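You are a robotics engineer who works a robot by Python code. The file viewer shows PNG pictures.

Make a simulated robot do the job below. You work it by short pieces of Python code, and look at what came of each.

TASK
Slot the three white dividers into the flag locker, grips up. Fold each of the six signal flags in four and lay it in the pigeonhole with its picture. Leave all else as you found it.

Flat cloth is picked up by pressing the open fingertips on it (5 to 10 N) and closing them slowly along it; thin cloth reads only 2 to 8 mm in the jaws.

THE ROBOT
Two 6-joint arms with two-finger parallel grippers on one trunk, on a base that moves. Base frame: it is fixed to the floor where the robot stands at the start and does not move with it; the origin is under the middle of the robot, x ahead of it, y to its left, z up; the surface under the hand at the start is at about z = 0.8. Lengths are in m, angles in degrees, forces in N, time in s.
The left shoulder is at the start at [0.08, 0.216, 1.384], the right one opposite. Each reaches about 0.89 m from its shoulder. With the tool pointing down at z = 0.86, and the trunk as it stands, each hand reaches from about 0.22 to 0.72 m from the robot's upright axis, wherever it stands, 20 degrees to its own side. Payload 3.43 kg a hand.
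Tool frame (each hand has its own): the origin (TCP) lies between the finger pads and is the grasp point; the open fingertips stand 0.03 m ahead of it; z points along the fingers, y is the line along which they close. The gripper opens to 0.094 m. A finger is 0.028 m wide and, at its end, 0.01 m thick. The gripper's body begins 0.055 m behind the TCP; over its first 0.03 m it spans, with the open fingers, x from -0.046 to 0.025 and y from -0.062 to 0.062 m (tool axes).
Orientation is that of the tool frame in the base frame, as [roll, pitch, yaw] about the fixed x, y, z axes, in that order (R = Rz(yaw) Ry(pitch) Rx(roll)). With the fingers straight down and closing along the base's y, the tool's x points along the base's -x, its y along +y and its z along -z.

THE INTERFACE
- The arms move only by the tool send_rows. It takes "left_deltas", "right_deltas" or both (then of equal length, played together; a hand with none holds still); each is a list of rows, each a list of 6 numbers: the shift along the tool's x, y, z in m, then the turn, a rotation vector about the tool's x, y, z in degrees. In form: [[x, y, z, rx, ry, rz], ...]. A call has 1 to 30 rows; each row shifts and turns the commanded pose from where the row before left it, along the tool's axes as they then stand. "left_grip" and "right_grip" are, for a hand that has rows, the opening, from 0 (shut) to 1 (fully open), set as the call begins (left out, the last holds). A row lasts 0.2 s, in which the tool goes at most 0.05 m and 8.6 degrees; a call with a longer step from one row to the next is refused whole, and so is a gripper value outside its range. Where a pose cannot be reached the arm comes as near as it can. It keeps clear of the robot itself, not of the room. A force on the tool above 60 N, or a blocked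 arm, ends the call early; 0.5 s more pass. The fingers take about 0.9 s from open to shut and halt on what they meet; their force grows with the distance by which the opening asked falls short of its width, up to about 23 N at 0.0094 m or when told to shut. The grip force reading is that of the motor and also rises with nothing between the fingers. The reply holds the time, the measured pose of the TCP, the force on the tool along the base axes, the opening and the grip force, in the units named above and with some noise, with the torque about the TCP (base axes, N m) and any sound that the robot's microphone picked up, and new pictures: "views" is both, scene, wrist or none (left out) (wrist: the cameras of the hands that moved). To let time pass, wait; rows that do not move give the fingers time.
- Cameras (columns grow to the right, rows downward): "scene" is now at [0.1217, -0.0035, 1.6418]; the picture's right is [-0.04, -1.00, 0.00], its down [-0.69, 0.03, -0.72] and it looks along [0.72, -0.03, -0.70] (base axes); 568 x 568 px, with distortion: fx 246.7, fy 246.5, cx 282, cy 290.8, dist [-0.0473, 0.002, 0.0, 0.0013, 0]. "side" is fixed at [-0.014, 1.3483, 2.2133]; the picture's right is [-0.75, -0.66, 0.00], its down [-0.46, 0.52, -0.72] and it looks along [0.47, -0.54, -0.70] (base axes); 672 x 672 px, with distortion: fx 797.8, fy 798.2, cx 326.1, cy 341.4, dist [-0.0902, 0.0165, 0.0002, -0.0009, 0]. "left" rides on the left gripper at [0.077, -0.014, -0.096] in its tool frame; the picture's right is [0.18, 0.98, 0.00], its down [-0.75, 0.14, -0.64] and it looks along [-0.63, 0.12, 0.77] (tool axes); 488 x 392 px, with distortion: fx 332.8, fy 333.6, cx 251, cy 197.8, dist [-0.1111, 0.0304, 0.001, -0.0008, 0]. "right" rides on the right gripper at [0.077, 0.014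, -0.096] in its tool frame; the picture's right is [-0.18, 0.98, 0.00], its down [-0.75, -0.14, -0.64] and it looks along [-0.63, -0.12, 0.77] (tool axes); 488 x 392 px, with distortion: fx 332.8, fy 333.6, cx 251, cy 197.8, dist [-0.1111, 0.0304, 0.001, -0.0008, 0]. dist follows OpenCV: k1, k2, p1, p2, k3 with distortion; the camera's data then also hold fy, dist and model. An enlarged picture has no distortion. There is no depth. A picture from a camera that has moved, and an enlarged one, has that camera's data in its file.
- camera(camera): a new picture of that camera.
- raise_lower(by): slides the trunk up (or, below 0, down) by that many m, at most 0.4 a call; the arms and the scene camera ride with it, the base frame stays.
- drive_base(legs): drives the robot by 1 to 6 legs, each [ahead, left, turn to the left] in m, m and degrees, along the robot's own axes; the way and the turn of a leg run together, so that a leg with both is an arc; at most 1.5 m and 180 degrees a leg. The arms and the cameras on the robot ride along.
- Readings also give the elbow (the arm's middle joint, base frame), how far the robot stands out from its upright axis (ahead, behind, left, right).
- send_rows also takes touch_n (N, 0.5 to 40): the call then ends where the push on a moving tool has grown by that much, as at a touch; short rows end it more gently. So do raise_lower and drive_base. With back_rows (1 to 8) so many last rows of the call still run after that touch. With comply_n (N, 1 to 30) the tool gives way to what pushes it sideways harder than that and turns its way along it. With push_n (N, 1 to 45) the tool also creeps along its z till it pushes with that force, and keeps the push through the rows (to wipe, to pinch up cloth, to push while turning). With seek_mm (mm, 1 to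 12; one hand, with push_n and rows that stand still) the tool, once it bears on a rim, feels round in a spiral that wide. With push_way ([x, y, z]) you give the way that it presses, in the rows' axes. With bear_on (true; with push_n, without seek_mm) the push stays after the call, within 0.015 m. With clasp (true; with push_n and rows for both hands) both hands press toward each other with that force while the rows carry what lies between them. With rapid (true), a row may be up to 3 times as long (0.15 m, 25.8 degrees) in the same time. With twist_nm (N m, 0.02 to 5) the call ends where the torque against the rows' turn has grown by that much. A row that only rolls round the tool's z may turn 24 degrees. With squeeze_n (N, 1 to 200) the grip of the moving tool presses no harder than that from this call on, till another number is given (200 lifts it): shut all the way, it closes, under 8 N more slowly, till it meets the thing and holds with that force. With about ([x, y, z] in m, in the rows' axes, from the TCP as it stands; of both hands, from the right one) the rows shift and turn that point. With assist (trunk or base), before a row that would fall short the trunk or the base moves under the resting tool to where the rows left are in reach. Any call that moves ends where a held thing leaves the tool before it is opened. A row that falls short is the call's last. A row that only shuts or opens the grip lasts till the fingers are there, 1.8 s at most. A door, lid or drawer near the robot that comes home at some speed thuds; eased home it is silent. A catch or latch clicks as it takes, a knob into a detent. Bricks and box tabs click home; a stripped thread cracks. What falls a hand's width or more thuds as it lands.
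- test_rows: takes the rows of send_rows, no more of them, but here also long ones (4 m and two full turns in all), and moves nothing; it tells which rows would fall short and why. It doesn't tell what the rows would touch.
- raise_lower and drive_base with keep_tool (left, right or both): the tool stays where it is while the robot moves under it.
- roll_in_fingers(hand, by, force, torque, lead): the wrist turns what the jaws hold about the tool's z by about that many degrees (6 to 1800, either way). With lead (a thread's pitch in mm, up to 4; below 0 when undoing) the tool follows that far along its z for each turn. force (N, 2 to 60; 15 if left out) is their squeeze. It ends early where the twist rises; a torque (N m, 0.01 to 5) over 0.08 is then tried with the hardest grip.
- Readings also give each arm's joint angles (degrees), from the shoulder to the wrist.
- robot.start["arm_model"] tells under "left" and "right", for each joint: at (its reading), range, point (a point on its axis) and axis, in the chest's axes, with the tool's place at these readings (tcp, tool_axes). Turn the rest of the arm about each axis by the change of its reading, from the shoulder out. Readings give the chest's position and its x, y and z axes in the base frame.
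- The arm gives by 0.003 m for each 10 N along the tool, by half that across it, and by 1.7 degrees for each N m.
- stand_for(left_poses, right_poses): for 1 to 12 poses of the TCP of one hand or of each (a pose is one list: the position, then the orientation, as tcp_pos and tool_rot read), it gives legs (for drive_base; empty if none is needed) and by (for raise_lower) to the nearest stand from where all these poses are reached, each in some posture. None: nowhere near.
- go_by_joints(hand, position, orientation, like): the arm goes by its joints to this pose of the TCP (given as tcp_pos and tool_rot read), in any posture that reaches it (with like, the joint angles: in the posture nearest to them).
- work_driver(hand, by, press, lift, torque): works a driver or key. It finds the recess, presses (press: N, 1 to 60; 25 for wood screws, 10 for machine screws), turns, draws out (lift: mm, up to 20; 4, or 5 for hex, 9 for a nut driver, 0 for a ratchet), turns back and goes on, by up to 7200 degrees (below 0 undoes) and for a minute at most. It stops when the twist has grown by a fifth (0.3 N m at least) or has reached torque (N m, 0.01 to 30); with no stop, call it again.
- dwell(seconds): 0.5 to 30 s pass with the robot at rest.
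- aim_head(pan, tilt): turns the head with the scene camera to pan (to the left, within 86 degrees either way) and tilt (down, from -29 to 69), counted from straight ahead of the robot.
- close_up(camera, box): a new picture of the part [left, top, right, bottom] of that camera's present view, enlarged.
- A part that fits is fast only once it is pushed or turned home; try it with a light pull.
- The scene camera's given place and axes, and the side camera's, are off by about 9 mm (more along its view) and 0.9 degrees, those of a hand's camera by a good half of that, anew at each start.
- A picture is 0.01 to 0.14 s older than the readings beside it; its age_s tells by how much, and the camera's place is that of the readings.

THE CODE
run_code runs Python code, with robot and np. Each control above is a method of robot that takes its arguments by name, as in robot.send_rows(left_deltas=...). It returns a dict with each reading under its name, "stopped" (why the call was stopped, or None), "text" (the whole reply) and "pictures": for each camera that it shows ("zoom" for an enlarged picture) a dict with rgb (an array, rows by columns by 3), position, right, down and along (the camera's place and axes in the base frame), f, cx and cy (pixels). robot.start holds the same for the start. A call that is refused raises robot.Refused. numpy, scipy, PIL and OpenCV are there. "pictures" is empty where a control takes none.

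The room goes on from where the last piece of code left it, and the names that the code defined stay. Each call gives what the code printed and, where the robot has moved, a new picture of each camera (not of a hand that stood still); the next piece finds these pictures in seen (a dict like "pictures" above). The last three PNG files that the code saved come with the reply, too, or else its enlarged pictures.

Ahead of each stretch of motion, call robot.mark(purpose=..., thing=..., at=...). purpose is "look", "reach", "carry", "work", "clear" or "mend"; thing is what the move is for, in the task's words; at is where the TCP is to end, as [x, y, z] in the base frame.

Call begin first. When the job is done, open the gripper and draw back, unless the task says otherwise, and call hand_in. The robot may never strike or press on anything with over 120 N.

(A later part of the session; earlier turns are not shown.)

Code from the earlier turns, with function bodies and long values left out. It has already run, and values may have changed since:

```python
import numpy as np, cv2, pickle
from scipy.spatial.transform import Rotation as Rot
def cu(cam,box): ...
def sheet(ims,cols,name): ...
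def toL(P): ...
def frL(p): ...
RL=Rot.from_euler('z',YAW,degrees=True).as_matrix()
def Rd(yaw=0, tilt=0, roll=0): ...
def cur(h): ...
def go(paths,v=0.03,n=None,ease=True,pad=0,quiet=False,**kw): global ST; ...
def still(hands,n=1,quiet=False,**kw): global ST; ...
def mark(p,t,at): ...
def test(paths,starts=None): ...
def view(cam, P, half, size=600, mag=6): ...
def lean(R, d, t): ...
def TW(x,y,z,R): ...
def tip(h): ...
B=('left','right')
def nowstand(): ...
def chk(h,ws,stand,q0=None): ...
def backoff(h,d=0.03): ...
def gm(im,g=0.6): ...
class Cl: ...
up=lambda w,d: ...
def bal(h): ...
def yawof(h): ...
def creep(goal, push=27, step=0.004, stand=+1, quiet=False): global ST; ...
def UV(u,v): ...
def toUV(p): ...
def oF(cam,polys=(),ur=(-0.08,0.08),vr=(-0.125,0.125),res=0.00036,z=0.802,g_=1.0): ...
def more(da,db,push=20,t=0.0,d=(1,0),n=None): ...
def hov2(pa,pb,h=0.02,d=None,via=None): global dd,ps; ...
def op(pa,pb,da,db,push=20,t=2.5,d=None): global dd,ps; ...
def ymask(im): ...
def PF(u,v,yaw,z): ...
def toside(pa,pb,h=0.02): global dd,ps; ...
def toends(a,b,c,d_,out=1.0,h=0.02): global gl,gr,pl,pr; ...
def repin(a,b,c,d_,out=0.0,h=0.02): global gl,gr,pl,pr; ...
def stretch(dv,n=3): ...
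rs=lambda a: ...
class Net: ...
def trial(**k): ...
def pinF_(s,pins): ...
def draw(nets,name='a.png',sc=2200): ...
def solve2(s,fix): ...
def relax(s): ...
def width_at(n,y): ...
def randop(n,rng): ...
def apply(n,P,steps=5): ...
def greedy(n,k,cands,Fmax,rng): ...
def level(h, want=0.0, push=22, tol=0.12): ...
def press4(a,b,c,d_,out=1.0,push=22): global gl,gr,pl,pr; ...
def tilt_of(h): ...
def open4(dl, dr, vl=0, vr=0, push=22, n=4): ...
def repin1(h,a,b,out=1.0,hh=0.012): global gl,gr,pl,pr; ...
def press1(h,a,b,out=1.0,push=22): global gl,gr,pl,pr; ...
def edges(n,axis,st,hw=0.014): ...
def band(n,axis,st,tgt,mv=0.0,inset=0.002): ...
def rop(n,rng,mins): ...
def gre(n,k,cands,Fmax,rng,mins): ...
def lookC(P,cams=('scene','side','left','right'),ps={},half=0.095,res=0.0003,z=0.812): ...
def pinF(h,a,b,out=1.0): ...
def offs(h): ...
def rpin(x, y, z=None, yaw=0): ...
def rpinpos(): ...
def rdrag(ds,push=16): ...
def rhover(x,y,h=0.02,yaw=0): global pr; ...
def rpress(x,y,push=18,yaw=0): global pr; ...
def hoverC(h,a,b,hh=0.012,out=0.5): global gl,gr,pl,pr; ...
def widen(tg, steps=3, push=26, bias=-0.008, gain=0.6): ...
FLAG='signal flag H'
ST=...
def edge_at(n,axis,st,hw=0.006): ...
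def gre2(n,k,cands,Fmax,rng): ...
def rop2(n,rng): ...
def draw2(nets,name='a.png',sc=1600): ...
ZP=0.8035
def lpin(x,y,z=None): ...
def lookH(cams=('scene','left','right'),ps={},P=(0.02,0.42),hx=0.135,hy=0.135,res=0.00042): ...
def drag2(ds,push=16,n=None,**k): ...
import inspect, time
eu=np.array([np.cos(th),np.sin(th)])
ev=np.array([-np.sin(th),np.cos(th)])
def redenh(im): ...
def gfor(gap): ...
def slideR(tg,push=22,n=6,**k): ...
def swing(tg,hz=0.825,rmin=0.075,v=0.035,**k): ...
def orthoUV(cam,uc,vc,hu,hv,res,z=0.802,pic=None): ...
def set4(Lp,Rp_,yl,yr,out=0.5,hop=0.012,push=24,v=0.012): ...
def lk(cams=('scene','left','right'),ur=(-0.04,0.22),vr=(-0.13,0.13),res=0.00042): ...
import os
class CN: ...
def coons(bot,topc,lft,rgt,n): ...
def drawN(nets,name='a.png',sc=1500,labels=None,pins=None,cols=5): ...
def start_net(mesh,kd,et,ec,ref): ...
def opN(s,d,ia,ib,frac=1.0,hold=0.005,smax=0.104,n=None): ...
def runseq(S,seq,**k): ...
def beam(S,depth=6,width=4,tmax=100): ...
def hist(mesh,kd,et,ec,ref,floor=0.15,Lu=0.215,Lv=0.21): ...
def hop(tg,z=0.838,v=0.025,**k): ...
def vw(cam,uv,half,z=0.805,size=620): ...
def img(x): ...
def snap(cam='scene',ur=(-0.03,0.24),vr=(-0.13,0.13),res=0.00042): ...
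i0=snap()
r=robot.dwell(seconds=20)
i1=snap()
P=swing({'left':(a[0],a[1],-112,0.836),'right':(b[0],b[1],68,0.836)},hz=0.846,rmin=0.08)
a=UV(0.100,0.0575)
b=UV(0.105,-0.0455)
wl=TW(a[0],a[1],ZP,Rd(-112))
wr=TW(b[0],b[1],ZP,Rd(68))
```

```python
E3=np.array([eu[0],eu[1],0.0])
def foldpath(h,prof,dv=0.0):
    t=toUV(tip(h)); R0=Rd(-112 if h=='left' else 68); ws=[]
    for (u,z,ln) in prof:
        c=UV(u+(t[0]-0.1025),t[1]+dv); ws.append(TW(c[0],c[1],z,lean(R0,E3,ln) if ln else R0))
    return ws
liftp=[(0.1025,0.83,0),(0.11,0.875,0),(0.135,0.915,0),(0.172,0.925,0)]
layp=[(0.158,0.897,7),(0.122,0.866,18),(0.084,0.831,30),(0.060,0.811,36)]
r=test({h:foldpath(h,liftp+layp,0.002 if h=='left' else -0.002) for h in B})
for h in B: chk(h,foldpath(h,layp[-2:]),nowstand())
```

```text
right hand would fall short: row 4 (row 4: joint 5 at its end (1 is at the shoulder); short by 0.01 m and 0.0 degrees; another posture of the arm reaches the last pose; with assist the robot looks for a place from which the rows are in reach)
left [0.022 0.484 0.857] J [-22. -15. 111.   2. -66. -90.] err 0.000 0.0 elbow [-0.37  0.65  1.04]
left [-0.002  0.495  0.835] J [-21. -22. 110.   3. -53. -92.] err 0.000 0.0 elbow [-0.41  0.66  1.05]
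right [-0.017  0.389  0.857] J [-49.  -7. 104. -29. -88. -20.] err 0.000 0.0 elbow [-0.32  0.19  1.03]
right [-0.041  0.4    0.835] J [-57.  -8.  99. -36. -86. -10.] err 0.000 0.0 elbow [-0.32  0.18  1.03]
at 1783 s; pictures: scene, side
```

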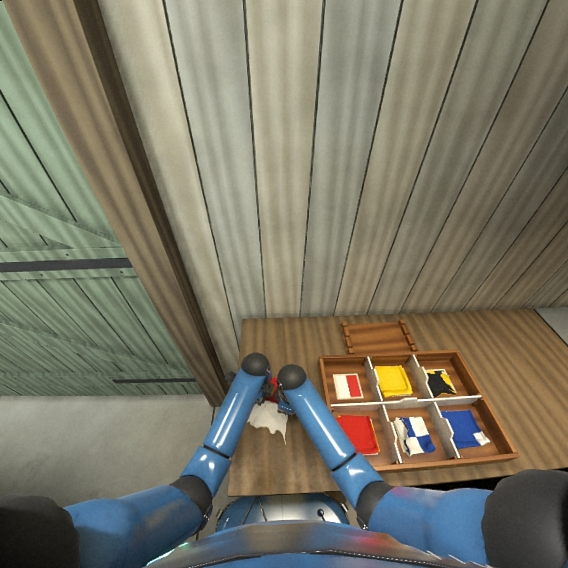

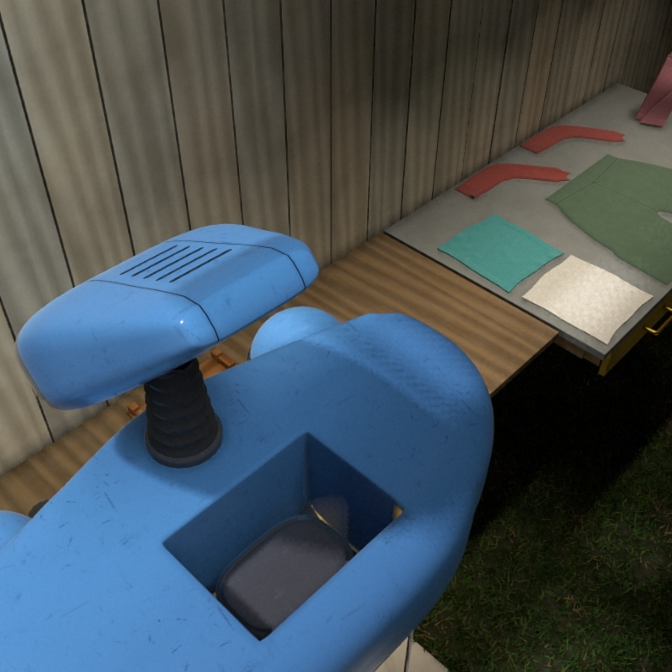

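```python
liftp=[(0.1025,0.83,0),(0.11,0.875,3),(0.135,0.915,7),(0.170,0.925,8)]
layp=[(0.157,0.897,11),(0.122,0.866,19),(0.084,0.831,29),(0.060,0.811,35)]
PL={h:foldpath(h,liftp,0.002 if h=='left' else -0.002) for h in B}; PD={h:foldpath(h,layp,0.003 if h=='left' else -0.003) for h in B}
r=test({h:PL[h]+PD[h] for h in B})
if r['text'].startswith('every'):
    mark('carry',FLAG,toL(PL['left'][-1][0]))
    go(PL,v=0.016,squeeze_n=20,left_grip=0,right_grip=0,quiet=True)
    print(ST['stopped'],[(toUV(tip(h)),round(tip(h)[2],3),ST[h+'_finger_gap']) for h in B])
    c=UV(0.17,0.005); Pw=frL(np.array([c[0],c[1],0.87]))
    sheet([img(view('scene',Pw,0.13,size=700))],1,'a.png')
```

```text
every row is in reach
None [(array([0.1669, 0.0597]), np.float64(0.92), 0.0016), (array([ 0.1734, -0.0472]), np.float64(0.92), 0.0016)]
at 1786 s; pictures: scene, right, left, side, a.png
```

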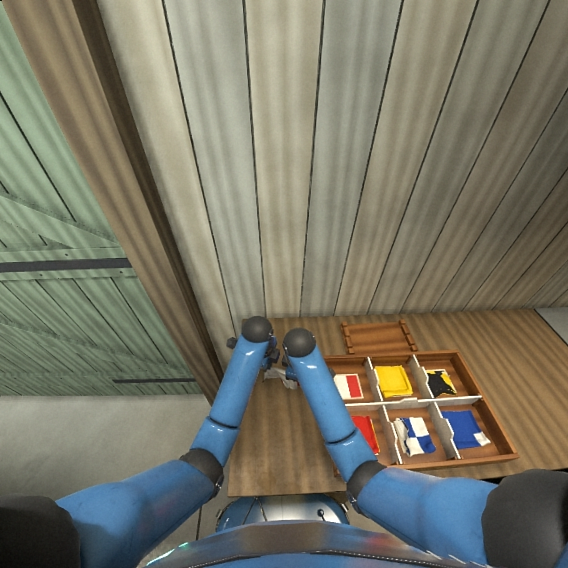

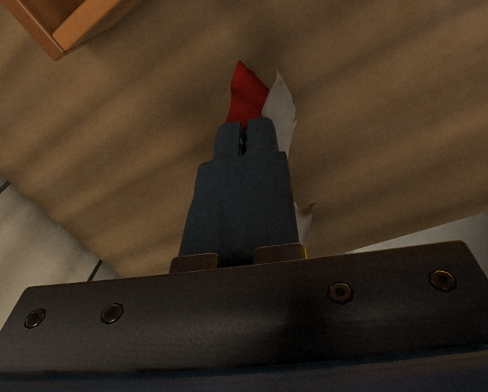

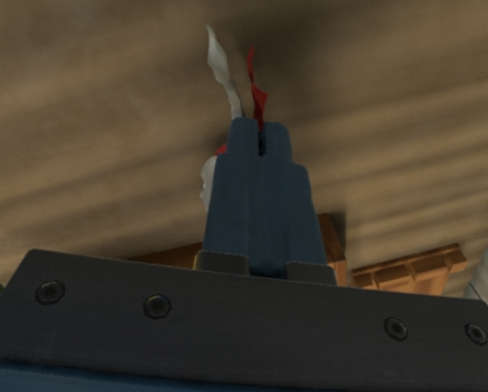

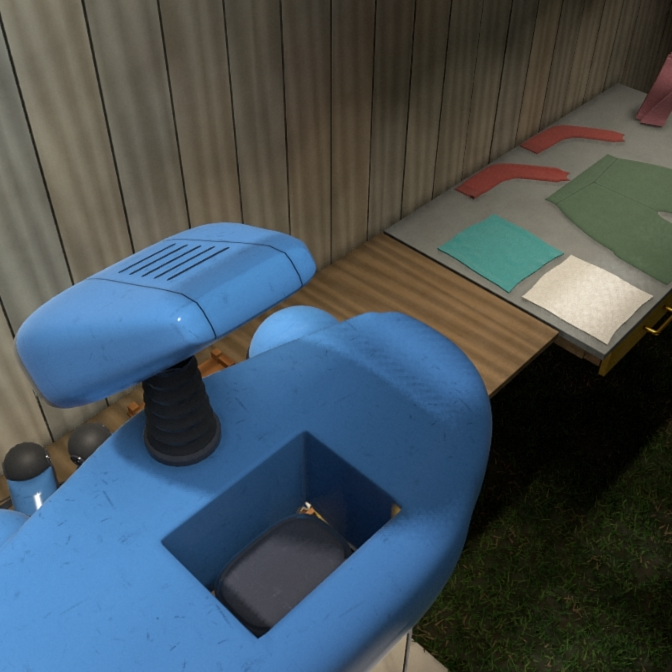

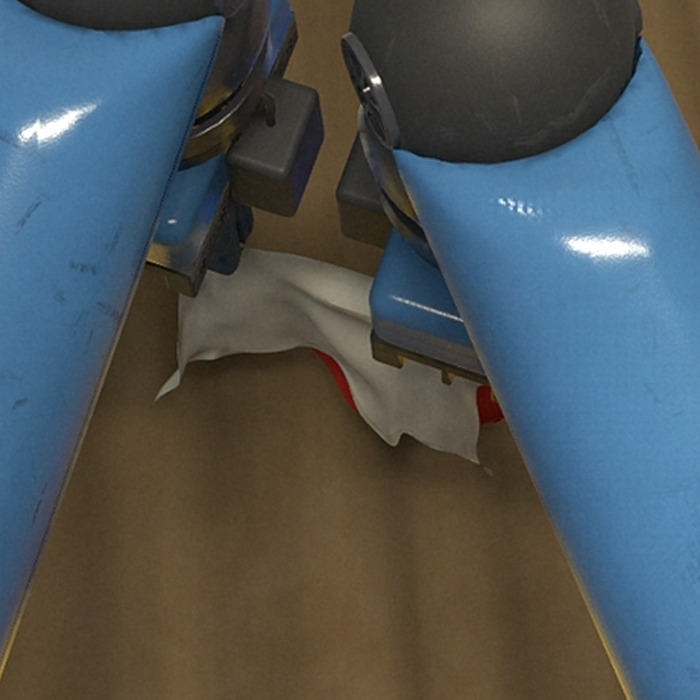

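```python
PD={}
for h,sg in (('left',1),('right',-1)):
    t=toUV(tip(h)); R0=Rd(-112 if h=='left' else 68); ws=[]
    for i,(u,z,ln) in enumerate(layp):
        c=UV(u+(t[0]-0.170),t[1]+sg*[0.004,0.006,0.007,0.007][i]); ws.append(TW(c[0],c[1],z,lean(R0,E3,ln)))
    PD[h]=ws
r=test(PD)
if r['text'].startswith('every'):
    mark('carry',FLAG,toL(PD['left'][-1][0]))
    go(PD,v=0.014,quiet=True)
    print(ST['stopped'],[(toUV(tip(h)),round(tip(h)[2],3),ST[h+'_finger_gap'],ST[h+'_ft_force']) for h in B])
    lk(ur=(0.0,0.22))
```

```text
every row is in reach
None [(array([0.0577, 0.0669]), np.float64(0.811), 0.0016, [1.4, 0.6, -0.7]), (array([ 0.0622, -0.0545]), np.float64(0.811), 0.0016, [-0.2, -0.9, -0.3])]
at 1792 s; pictures: scene, right, left, side, b.png
```

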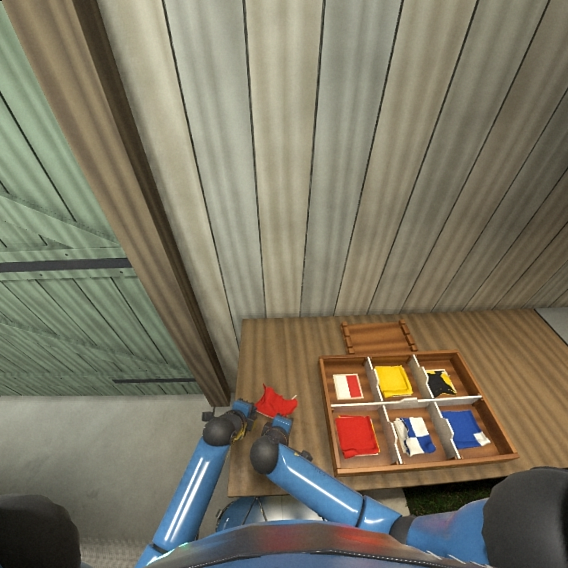

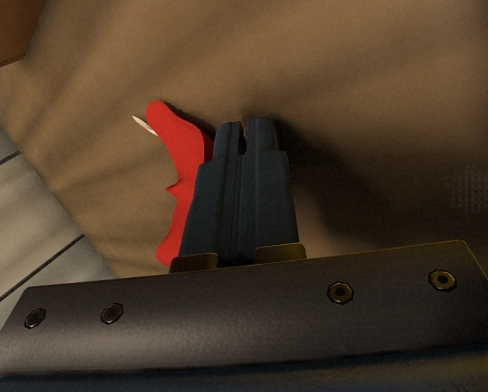

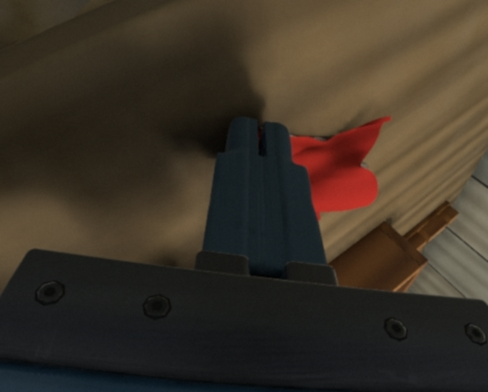

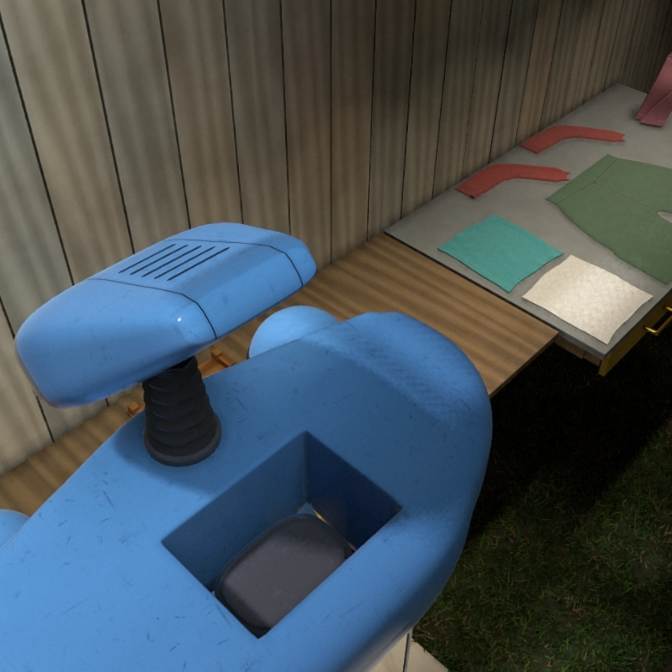

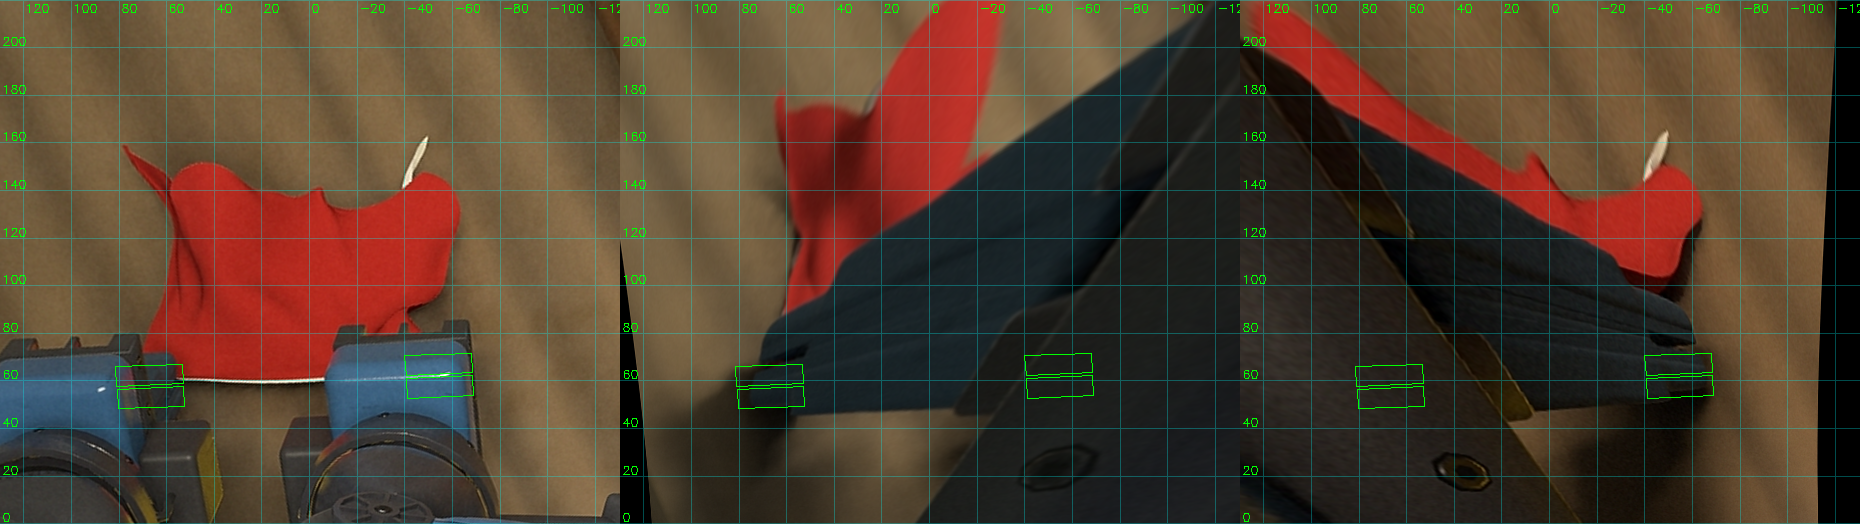

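```python
i1=img(cu('left',[270,95,420,245])); i2=img(cu('right',[110,85,290,265]))
i3=img(vw('scene',(0.105,0.005),0.095,size=900))
sheet([cv2.resize(gm(i1,0.7),(750,750)),cv2.resize(gm(i2,0.7),(750,750)),cv2.resize(redenh(i3),(750,750))],3,'a.png')
```

```text
at 1796 s; pictures: none, as the robot has not moved
```

View /tmp/a.png

```text
The path /tmp/a.png does not exist. Please provide a valid path.
```

```python
print(os.getcwd())
i1=img(cu('left',[270,95,420,245])); i2=img(cu('right',[110,85,290,265]))
i3=img(vw('scene',(0.105,0.005),0.095,size=900))
sheet([cv2.resize(gm(i1,0.7),(660,660)),cv2.resize(gm(i2,0.7),(660,660)),cv2.resize(redenh(i3),(660,660))],3,'c.png')
```

```text
/workdir/runs/start0
at 1799 s; pictures: c.png
```

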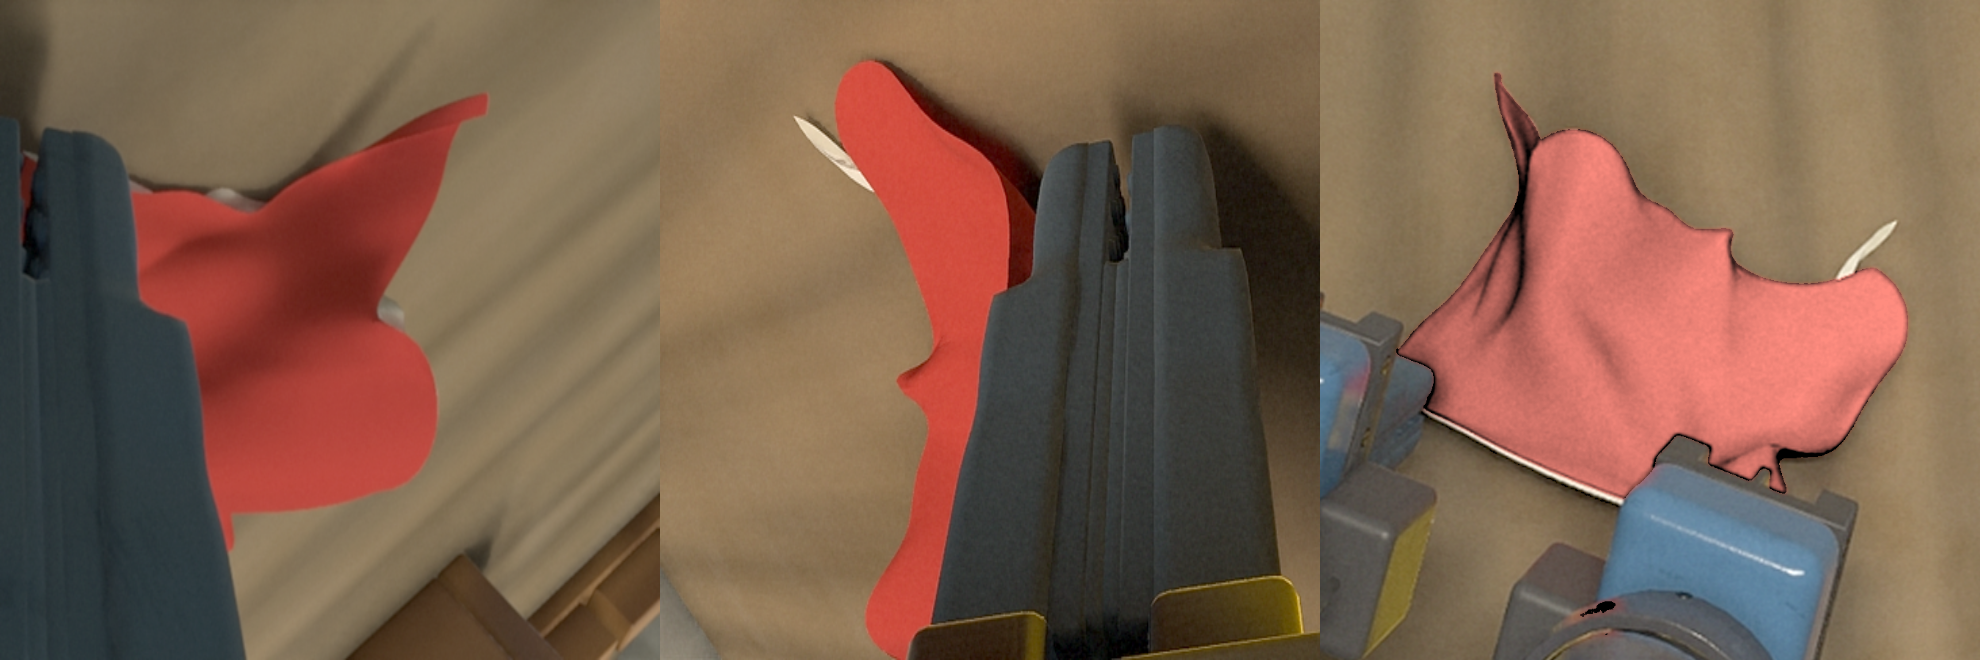

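```python
def fp(prof,u0):
    out={}
    for h in B:
        t=toUV(tip(h)); R0=Rd(-112 if h=='left' else 68)
        out[h]=[TW(*UV(u+(t[0]-u0),t[1]),z,lean(R0,E3,ln)) for (u,z,ln) in prof]
    return out
PL=fp([(0.085,0.85,28),(0.13,0.90,19),(0.19,0.928,13)],0.060)
r=test(PL)
if r['text'].startswith('every'):
    mark('mend',FLAG,toL(PL['left'][-1][0]))
    go(PL,v=0.022,quiet=True)
    print(ST['stopped'],[(toUV(tip(h)),round(tip(h)[2],3),ST[h+'_finger_gap']) for h in B])
    c=UV(0.19,0.005); Pw=frL(np.array([c[0],c[1],0.87]))
    i1=img(cu('left',[160,0,340,180])); i2=img(cu('right',[170,20,350,200]))
    sheet([img(view('scene',Pw,0.11,size=660)),cv2.resize(gm(i1,0.7),(660,660)),cv2.resize(gm(i2,0.7),(660,660))],3,'a.png')
```

```text
every row is in reach
None [(array([0.1877, 0.0669]), np.float64(0.928), 0.0016), (array([ 0.1926, -0.0539]), np.float64(0.928), 0.0016)]
at 1806 s; pictures: scene, right, left, side, a.png
```

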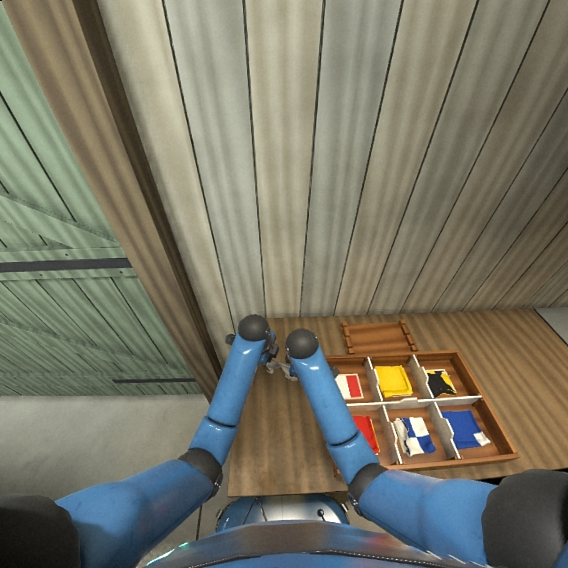

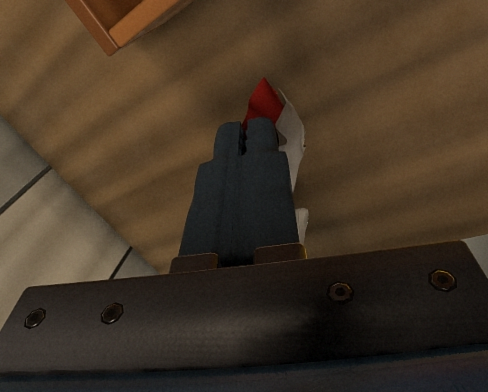

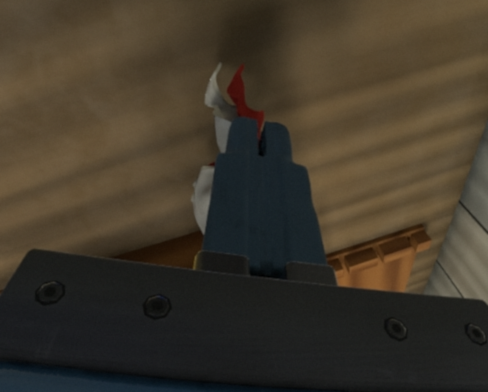

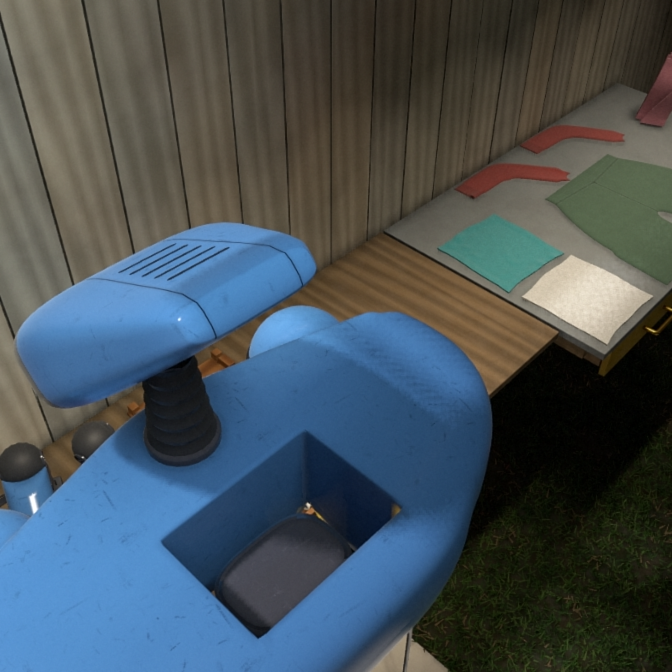

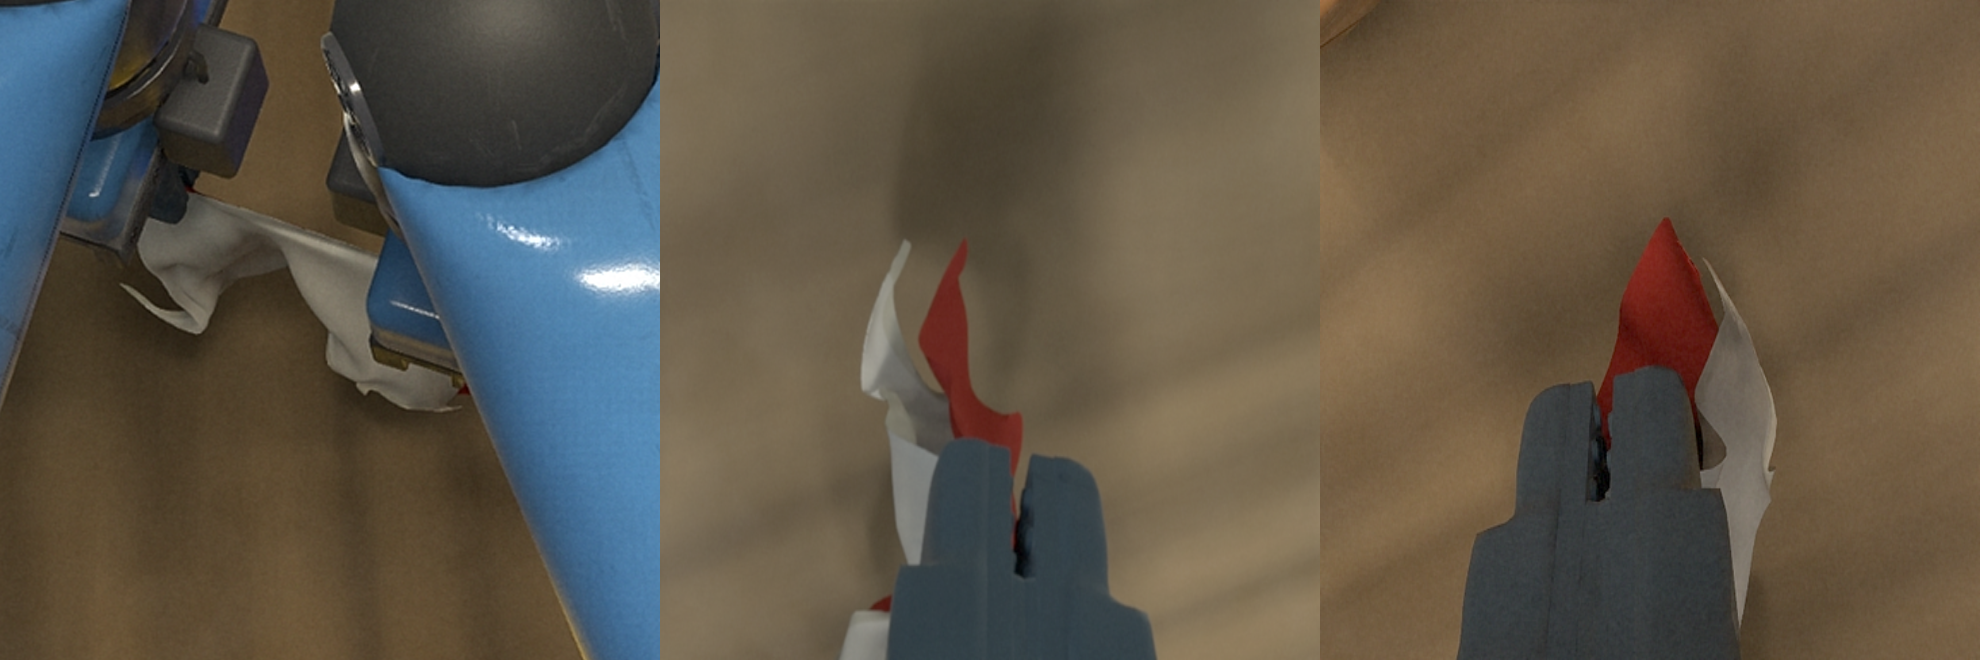

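```python
PD=fp([(0.182,0.908,13),(0.160,0.893,17),(0.125,0.872,23),(0.085,0.842,30),(0.048,0.811,35)],0.190)
r=test(PD)
if r['text'].startswith('every'):
    mark('carry',FLAG,toL(PD['left'][-1][0]))
    go(PD,v=0.018,quiet=True)
    print(ST['stopped'],[(toUV(tip(h)),round(tip(h)[2],3),ST[h+'_finger_gap'],ST[h+'_ft_force']) for h in B])
    i1=img(cu('left',[270,75,440,245])); i2=img(cu('right',[110,85,290,265]))
    i3=img(vw('scene',(0.095,0.005),0.095,size=900))
    sheet([cv2.resize(gm(i1,0.7),(660,660)),cv2.resize(gm(i2,0.7),(660,660)),cv2.resize(redenh(i3),(660,660))],3,'c.png')
    lk(ur=(0.0,0.22))
```

```text
every row is in reach
None [(array([0.0454, 0.0663]), np.float64(0.811), 0.0016, [1.6, 0.8, -0.7]), (array([ 0.0498, -0.054 ]), np.float64(0.811), 0.0016, [1.1, 2.0, 1.3])]
at 1810 s; pictures: scene, right, left, side, c.png, b.png
```

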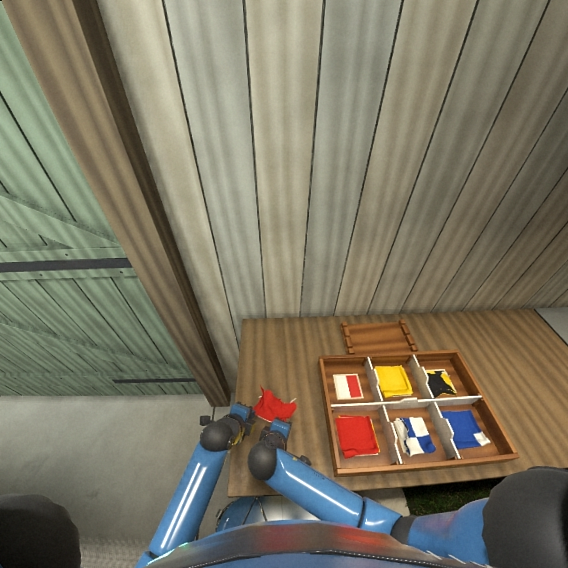

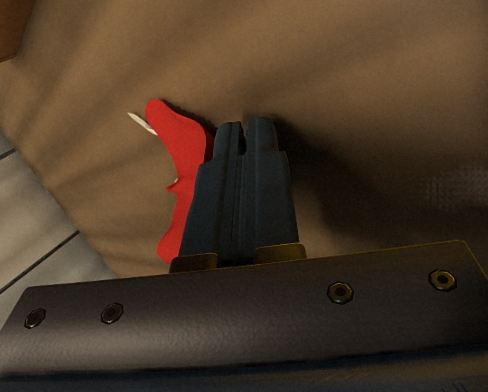

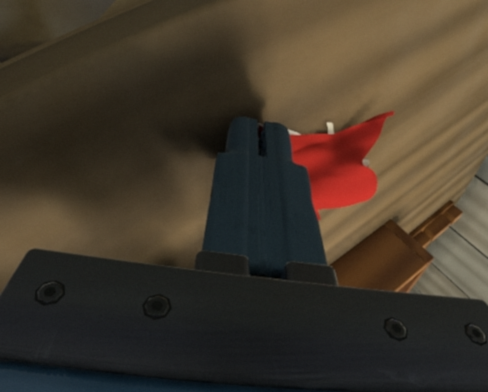

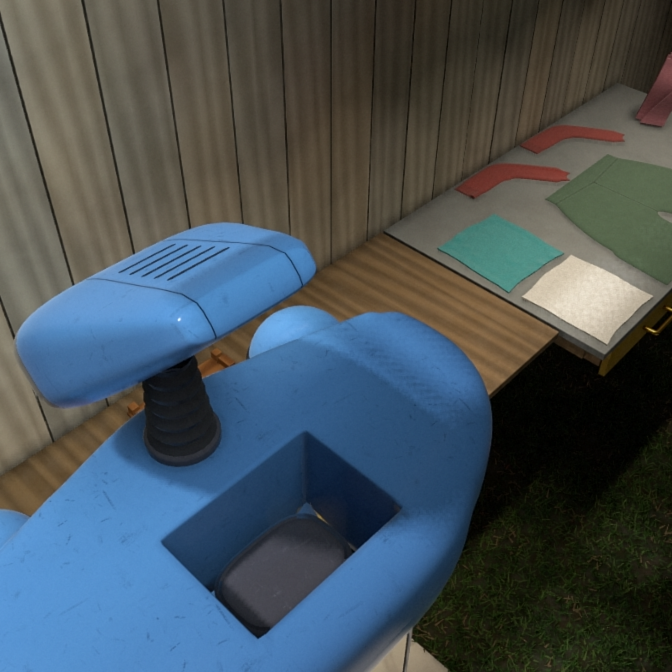

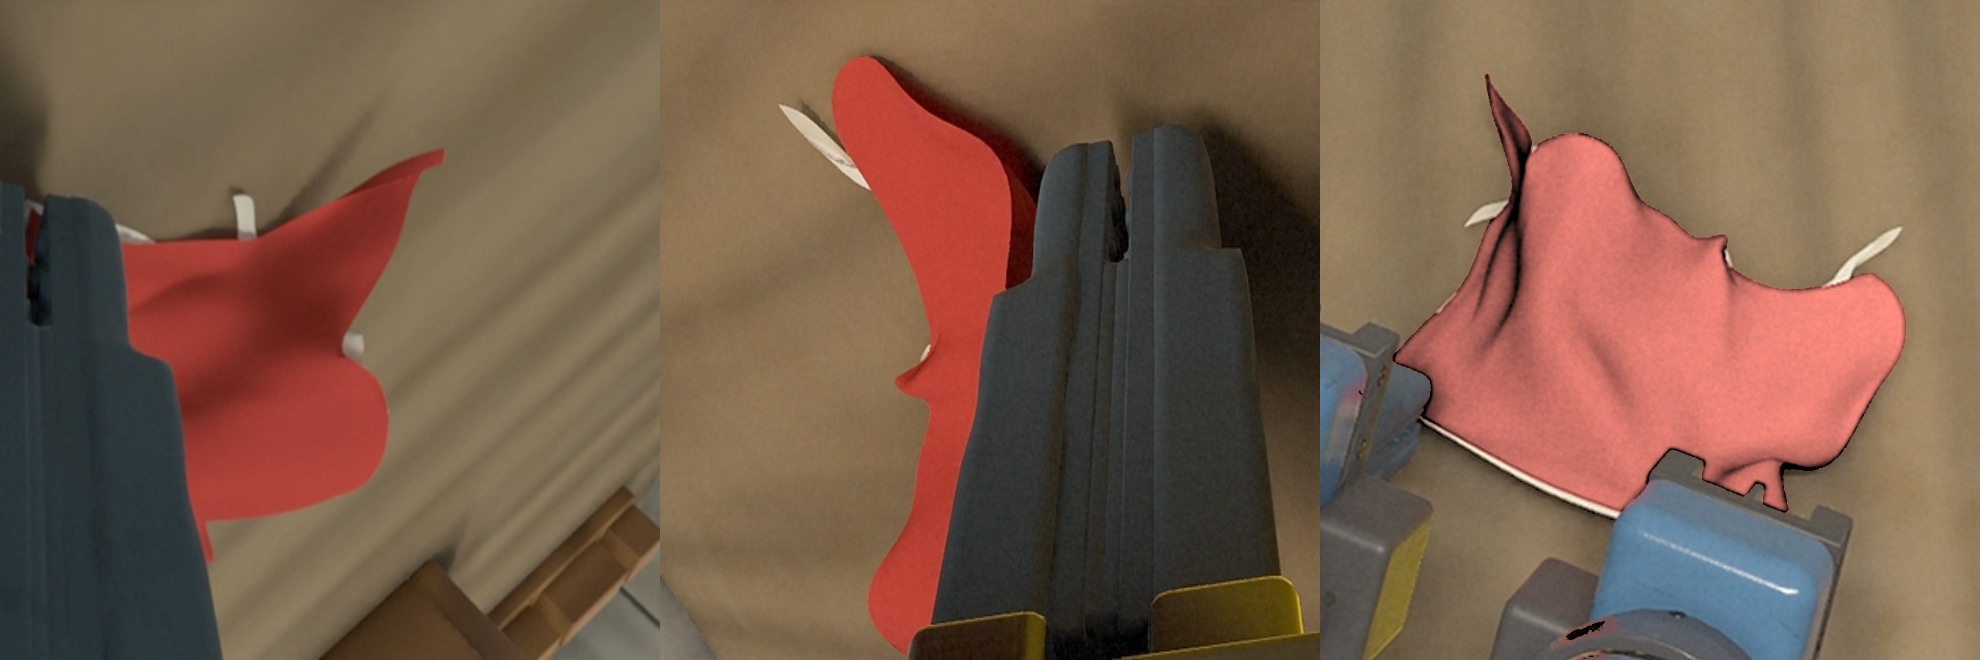

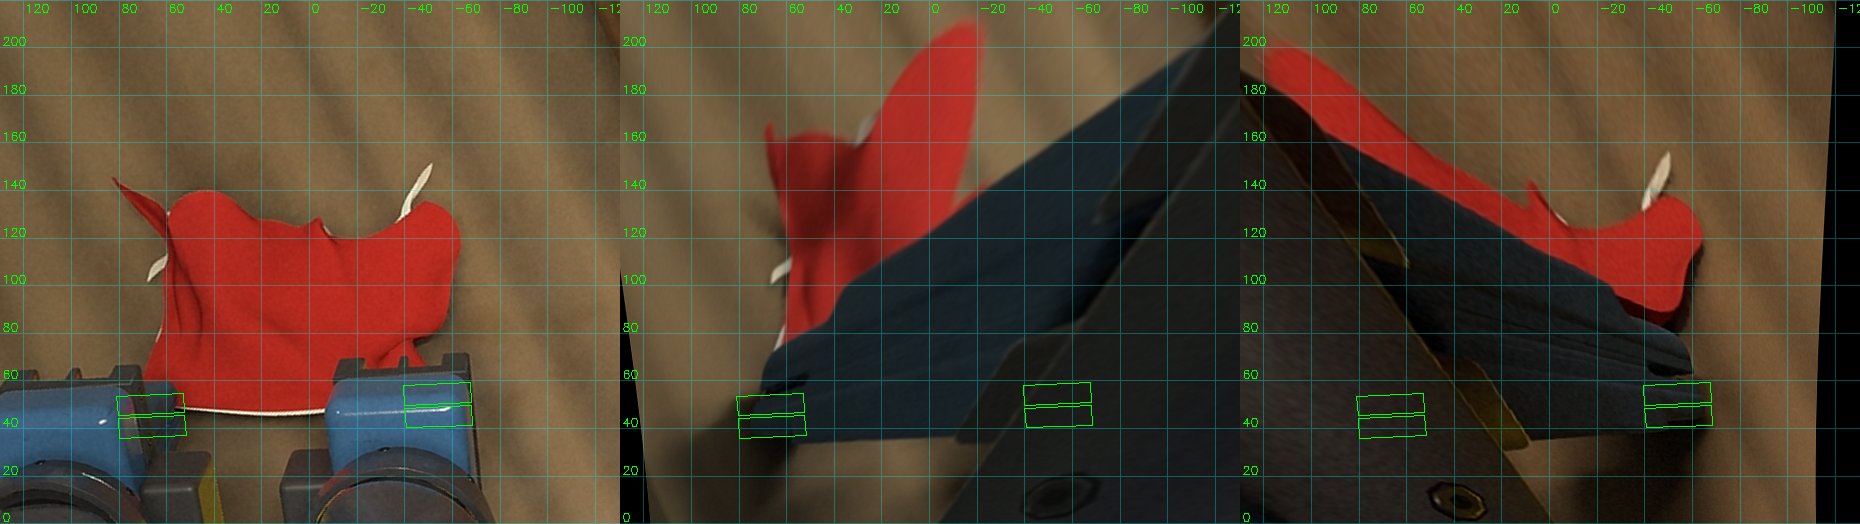

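```python
mark('clear',FLAG,toL(backoff('left',0.03)[0]))
still(B,n=2,left_grip=0.13,right_grip=0.13,squeeze_n=200,quiet=True)
go({h:[backoff(h,0.028)] for h in B},v=0.012,quiet=True)
a=UV(0.082,0.090); b=UV(0.088,-0.080)
mark('reach',FLAG,(a[0],a[1],0.865))
go({'left':[TW(a[0],a[1],0.835,Rd(-115))],'right':[TW(b[0],b[1],0.835,Rd(65))]},v=0.022,quiet=True,left_grip=gfor(0.06),right_grip=gfor(0.065))
print(ST['stopped'],[(toUV(tip(h)),round(tip(h)[2],3),round(yawof(h),1)) for h in B])
lk(ur=(0.0,0.18),vr=(-0.11,0.11),res=0.00034)
```

```text
None [(array([0.0821, 0.0907]), np.float64(0.836), np.float64(-115.0)), (array([ 0.0878, -0.0801]), np.float64(0.835), np.float64(65.1))]
at 1814 s; pictures: scene, right, left, side, b.png
```

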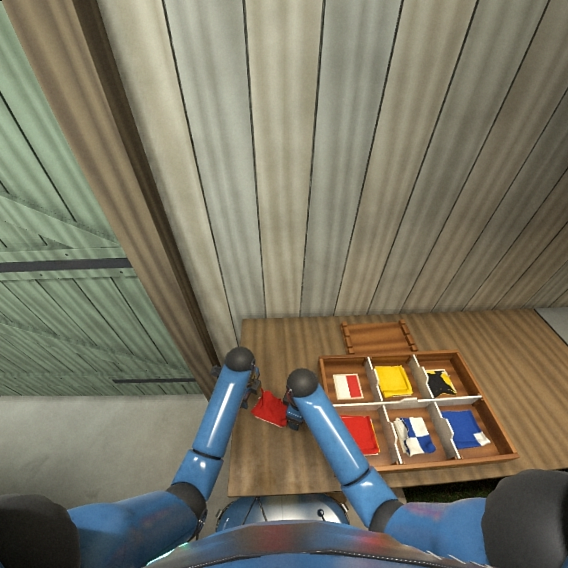

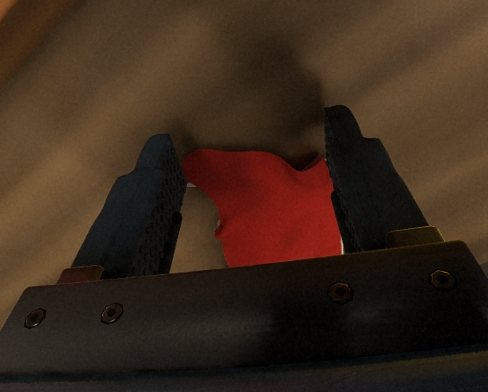

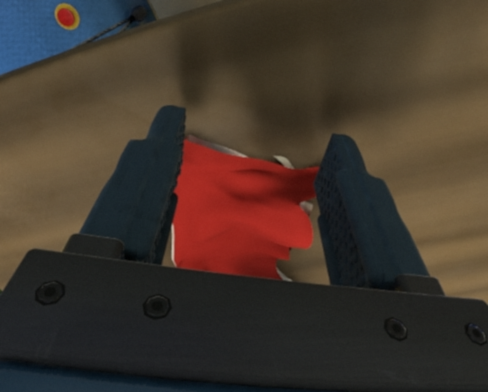

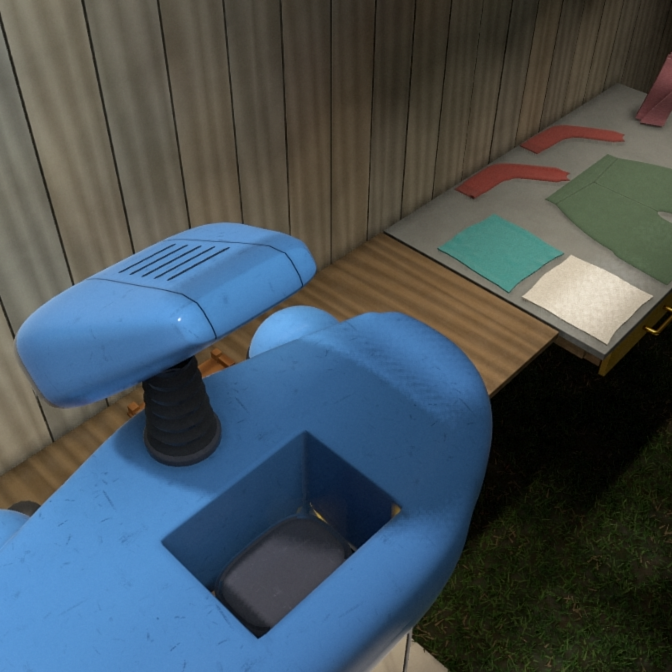

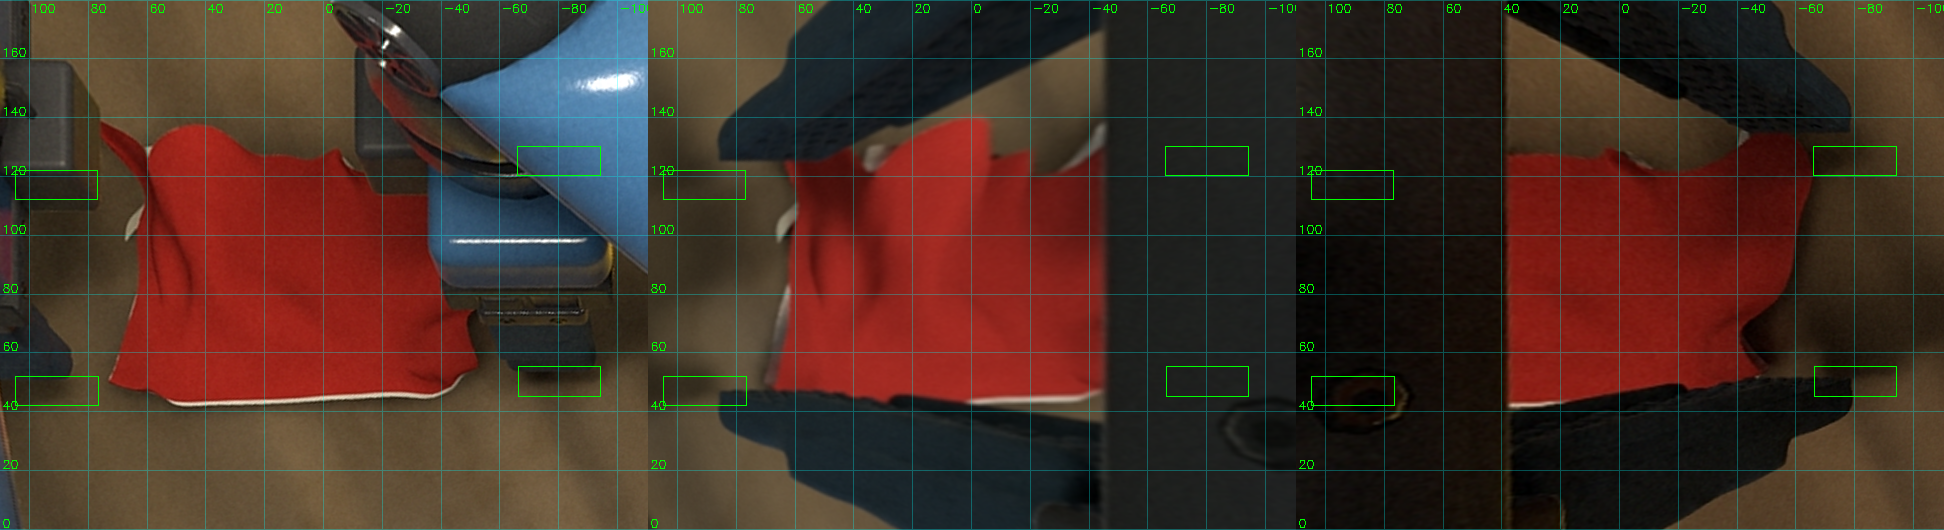

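```python
def pinsUV(h):
    p,R=cur(h); t=tip(h); y=(RL.T@R[:,1])[:2]; g=ST[h+'_finger_gap']+0.01
    a_,b_=toUV(np.r_[t[:2]-y*g/2,0]),toUV(np.r_[t[:2]+y*g/2,0])
    d=b_-a_; k=0 if abs(d[0])>abs(d[1]) else 1
    return (a_,b_) if d[k]>0 else (b_,a_)
def move4(tg,steps=3,push=27,rows=3):
    """tg: h -> ((u,v),(u,v)) targets of the low and the high pin"""
    P0={h:pinsUV(h) for h in tg}
    h0=list(tg)[-1]; c=UV(*np.mean(tg[h0],0)); mark('work',FLAG,(c[0],c[1],0.831))
    prev={h:P0[h] for h in tg}
    for i in range(1,steps+1):
        paths={};gs={}
        for h in tg:
            a_=P0[h][0]+(np.array(tg[h][0])-P0[h][0])*i/steps; b_=P0[h][1]+(np.array(tg[h][1])-P0[h][1])*i/steps
            pa,pb=prev[h]; d0=pb-pa; d1=b_-a_
            dy=np.degrees(np.arctan2(d0[0]*d1[1]-d0[1]*d1[0],d0@d1)); dc=(a_+b_-pa-pb)/2; dxy=dc[0]*eu+dc[1]*ev
            p,R=cur(h); t=tip(h)
            paths[h]=[TW(t[0]+dxy[0],t[1]+dxy[1],t[2],Rot.from_euler('z',dy,degrees=True).as_matrix()@R)]
            if abs(np.linalg.norm(d1)-np.linalg.norm(d0))>0.0012: gs[h+'_grip']=gfor(np.linalg.norm(d1)-0.01)
            prev[h]=(a_,b_)
        go(paths,n=rows,push_n=push,quiet=True,**gs)
        if ST['stopped']: print('STOP',ST['stopped']); break
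    for h in tg: bal(h); print('   pins',np.round(pinsUV(h),4).tolist())
set4(((0.0555,0.072),(0.104,0.0745)),((0.060,-0.052),(0.1435,-0.050)),-115,65,out=1.0,push=26,hop=0.02)
lk(ur=(0.0,0.18),vr=(-0.11,0.11),res=0.00034)
```

```text
left gap 0.0386 yaw -112.0
right gap 0.0735 yaw 66.4
None [('left', [0.6, 1.6, -0.7]), ('right', [0.7, 0.8, 1.7])]
left F [-1.3  4.9 26.5] load share to the far/left finger -0.53 tilt -0.10 tip [0.0409 0.4919 0.801 ] gap 0.038
right F [ 1.1 -4.3 25.8] load share to the far/left finger -0.39 tilt -0.10 tip [0.0088 0.371  0.8011] gap 0.0728
at 1818 s; pictures: scene, right, left, side, b.png
```

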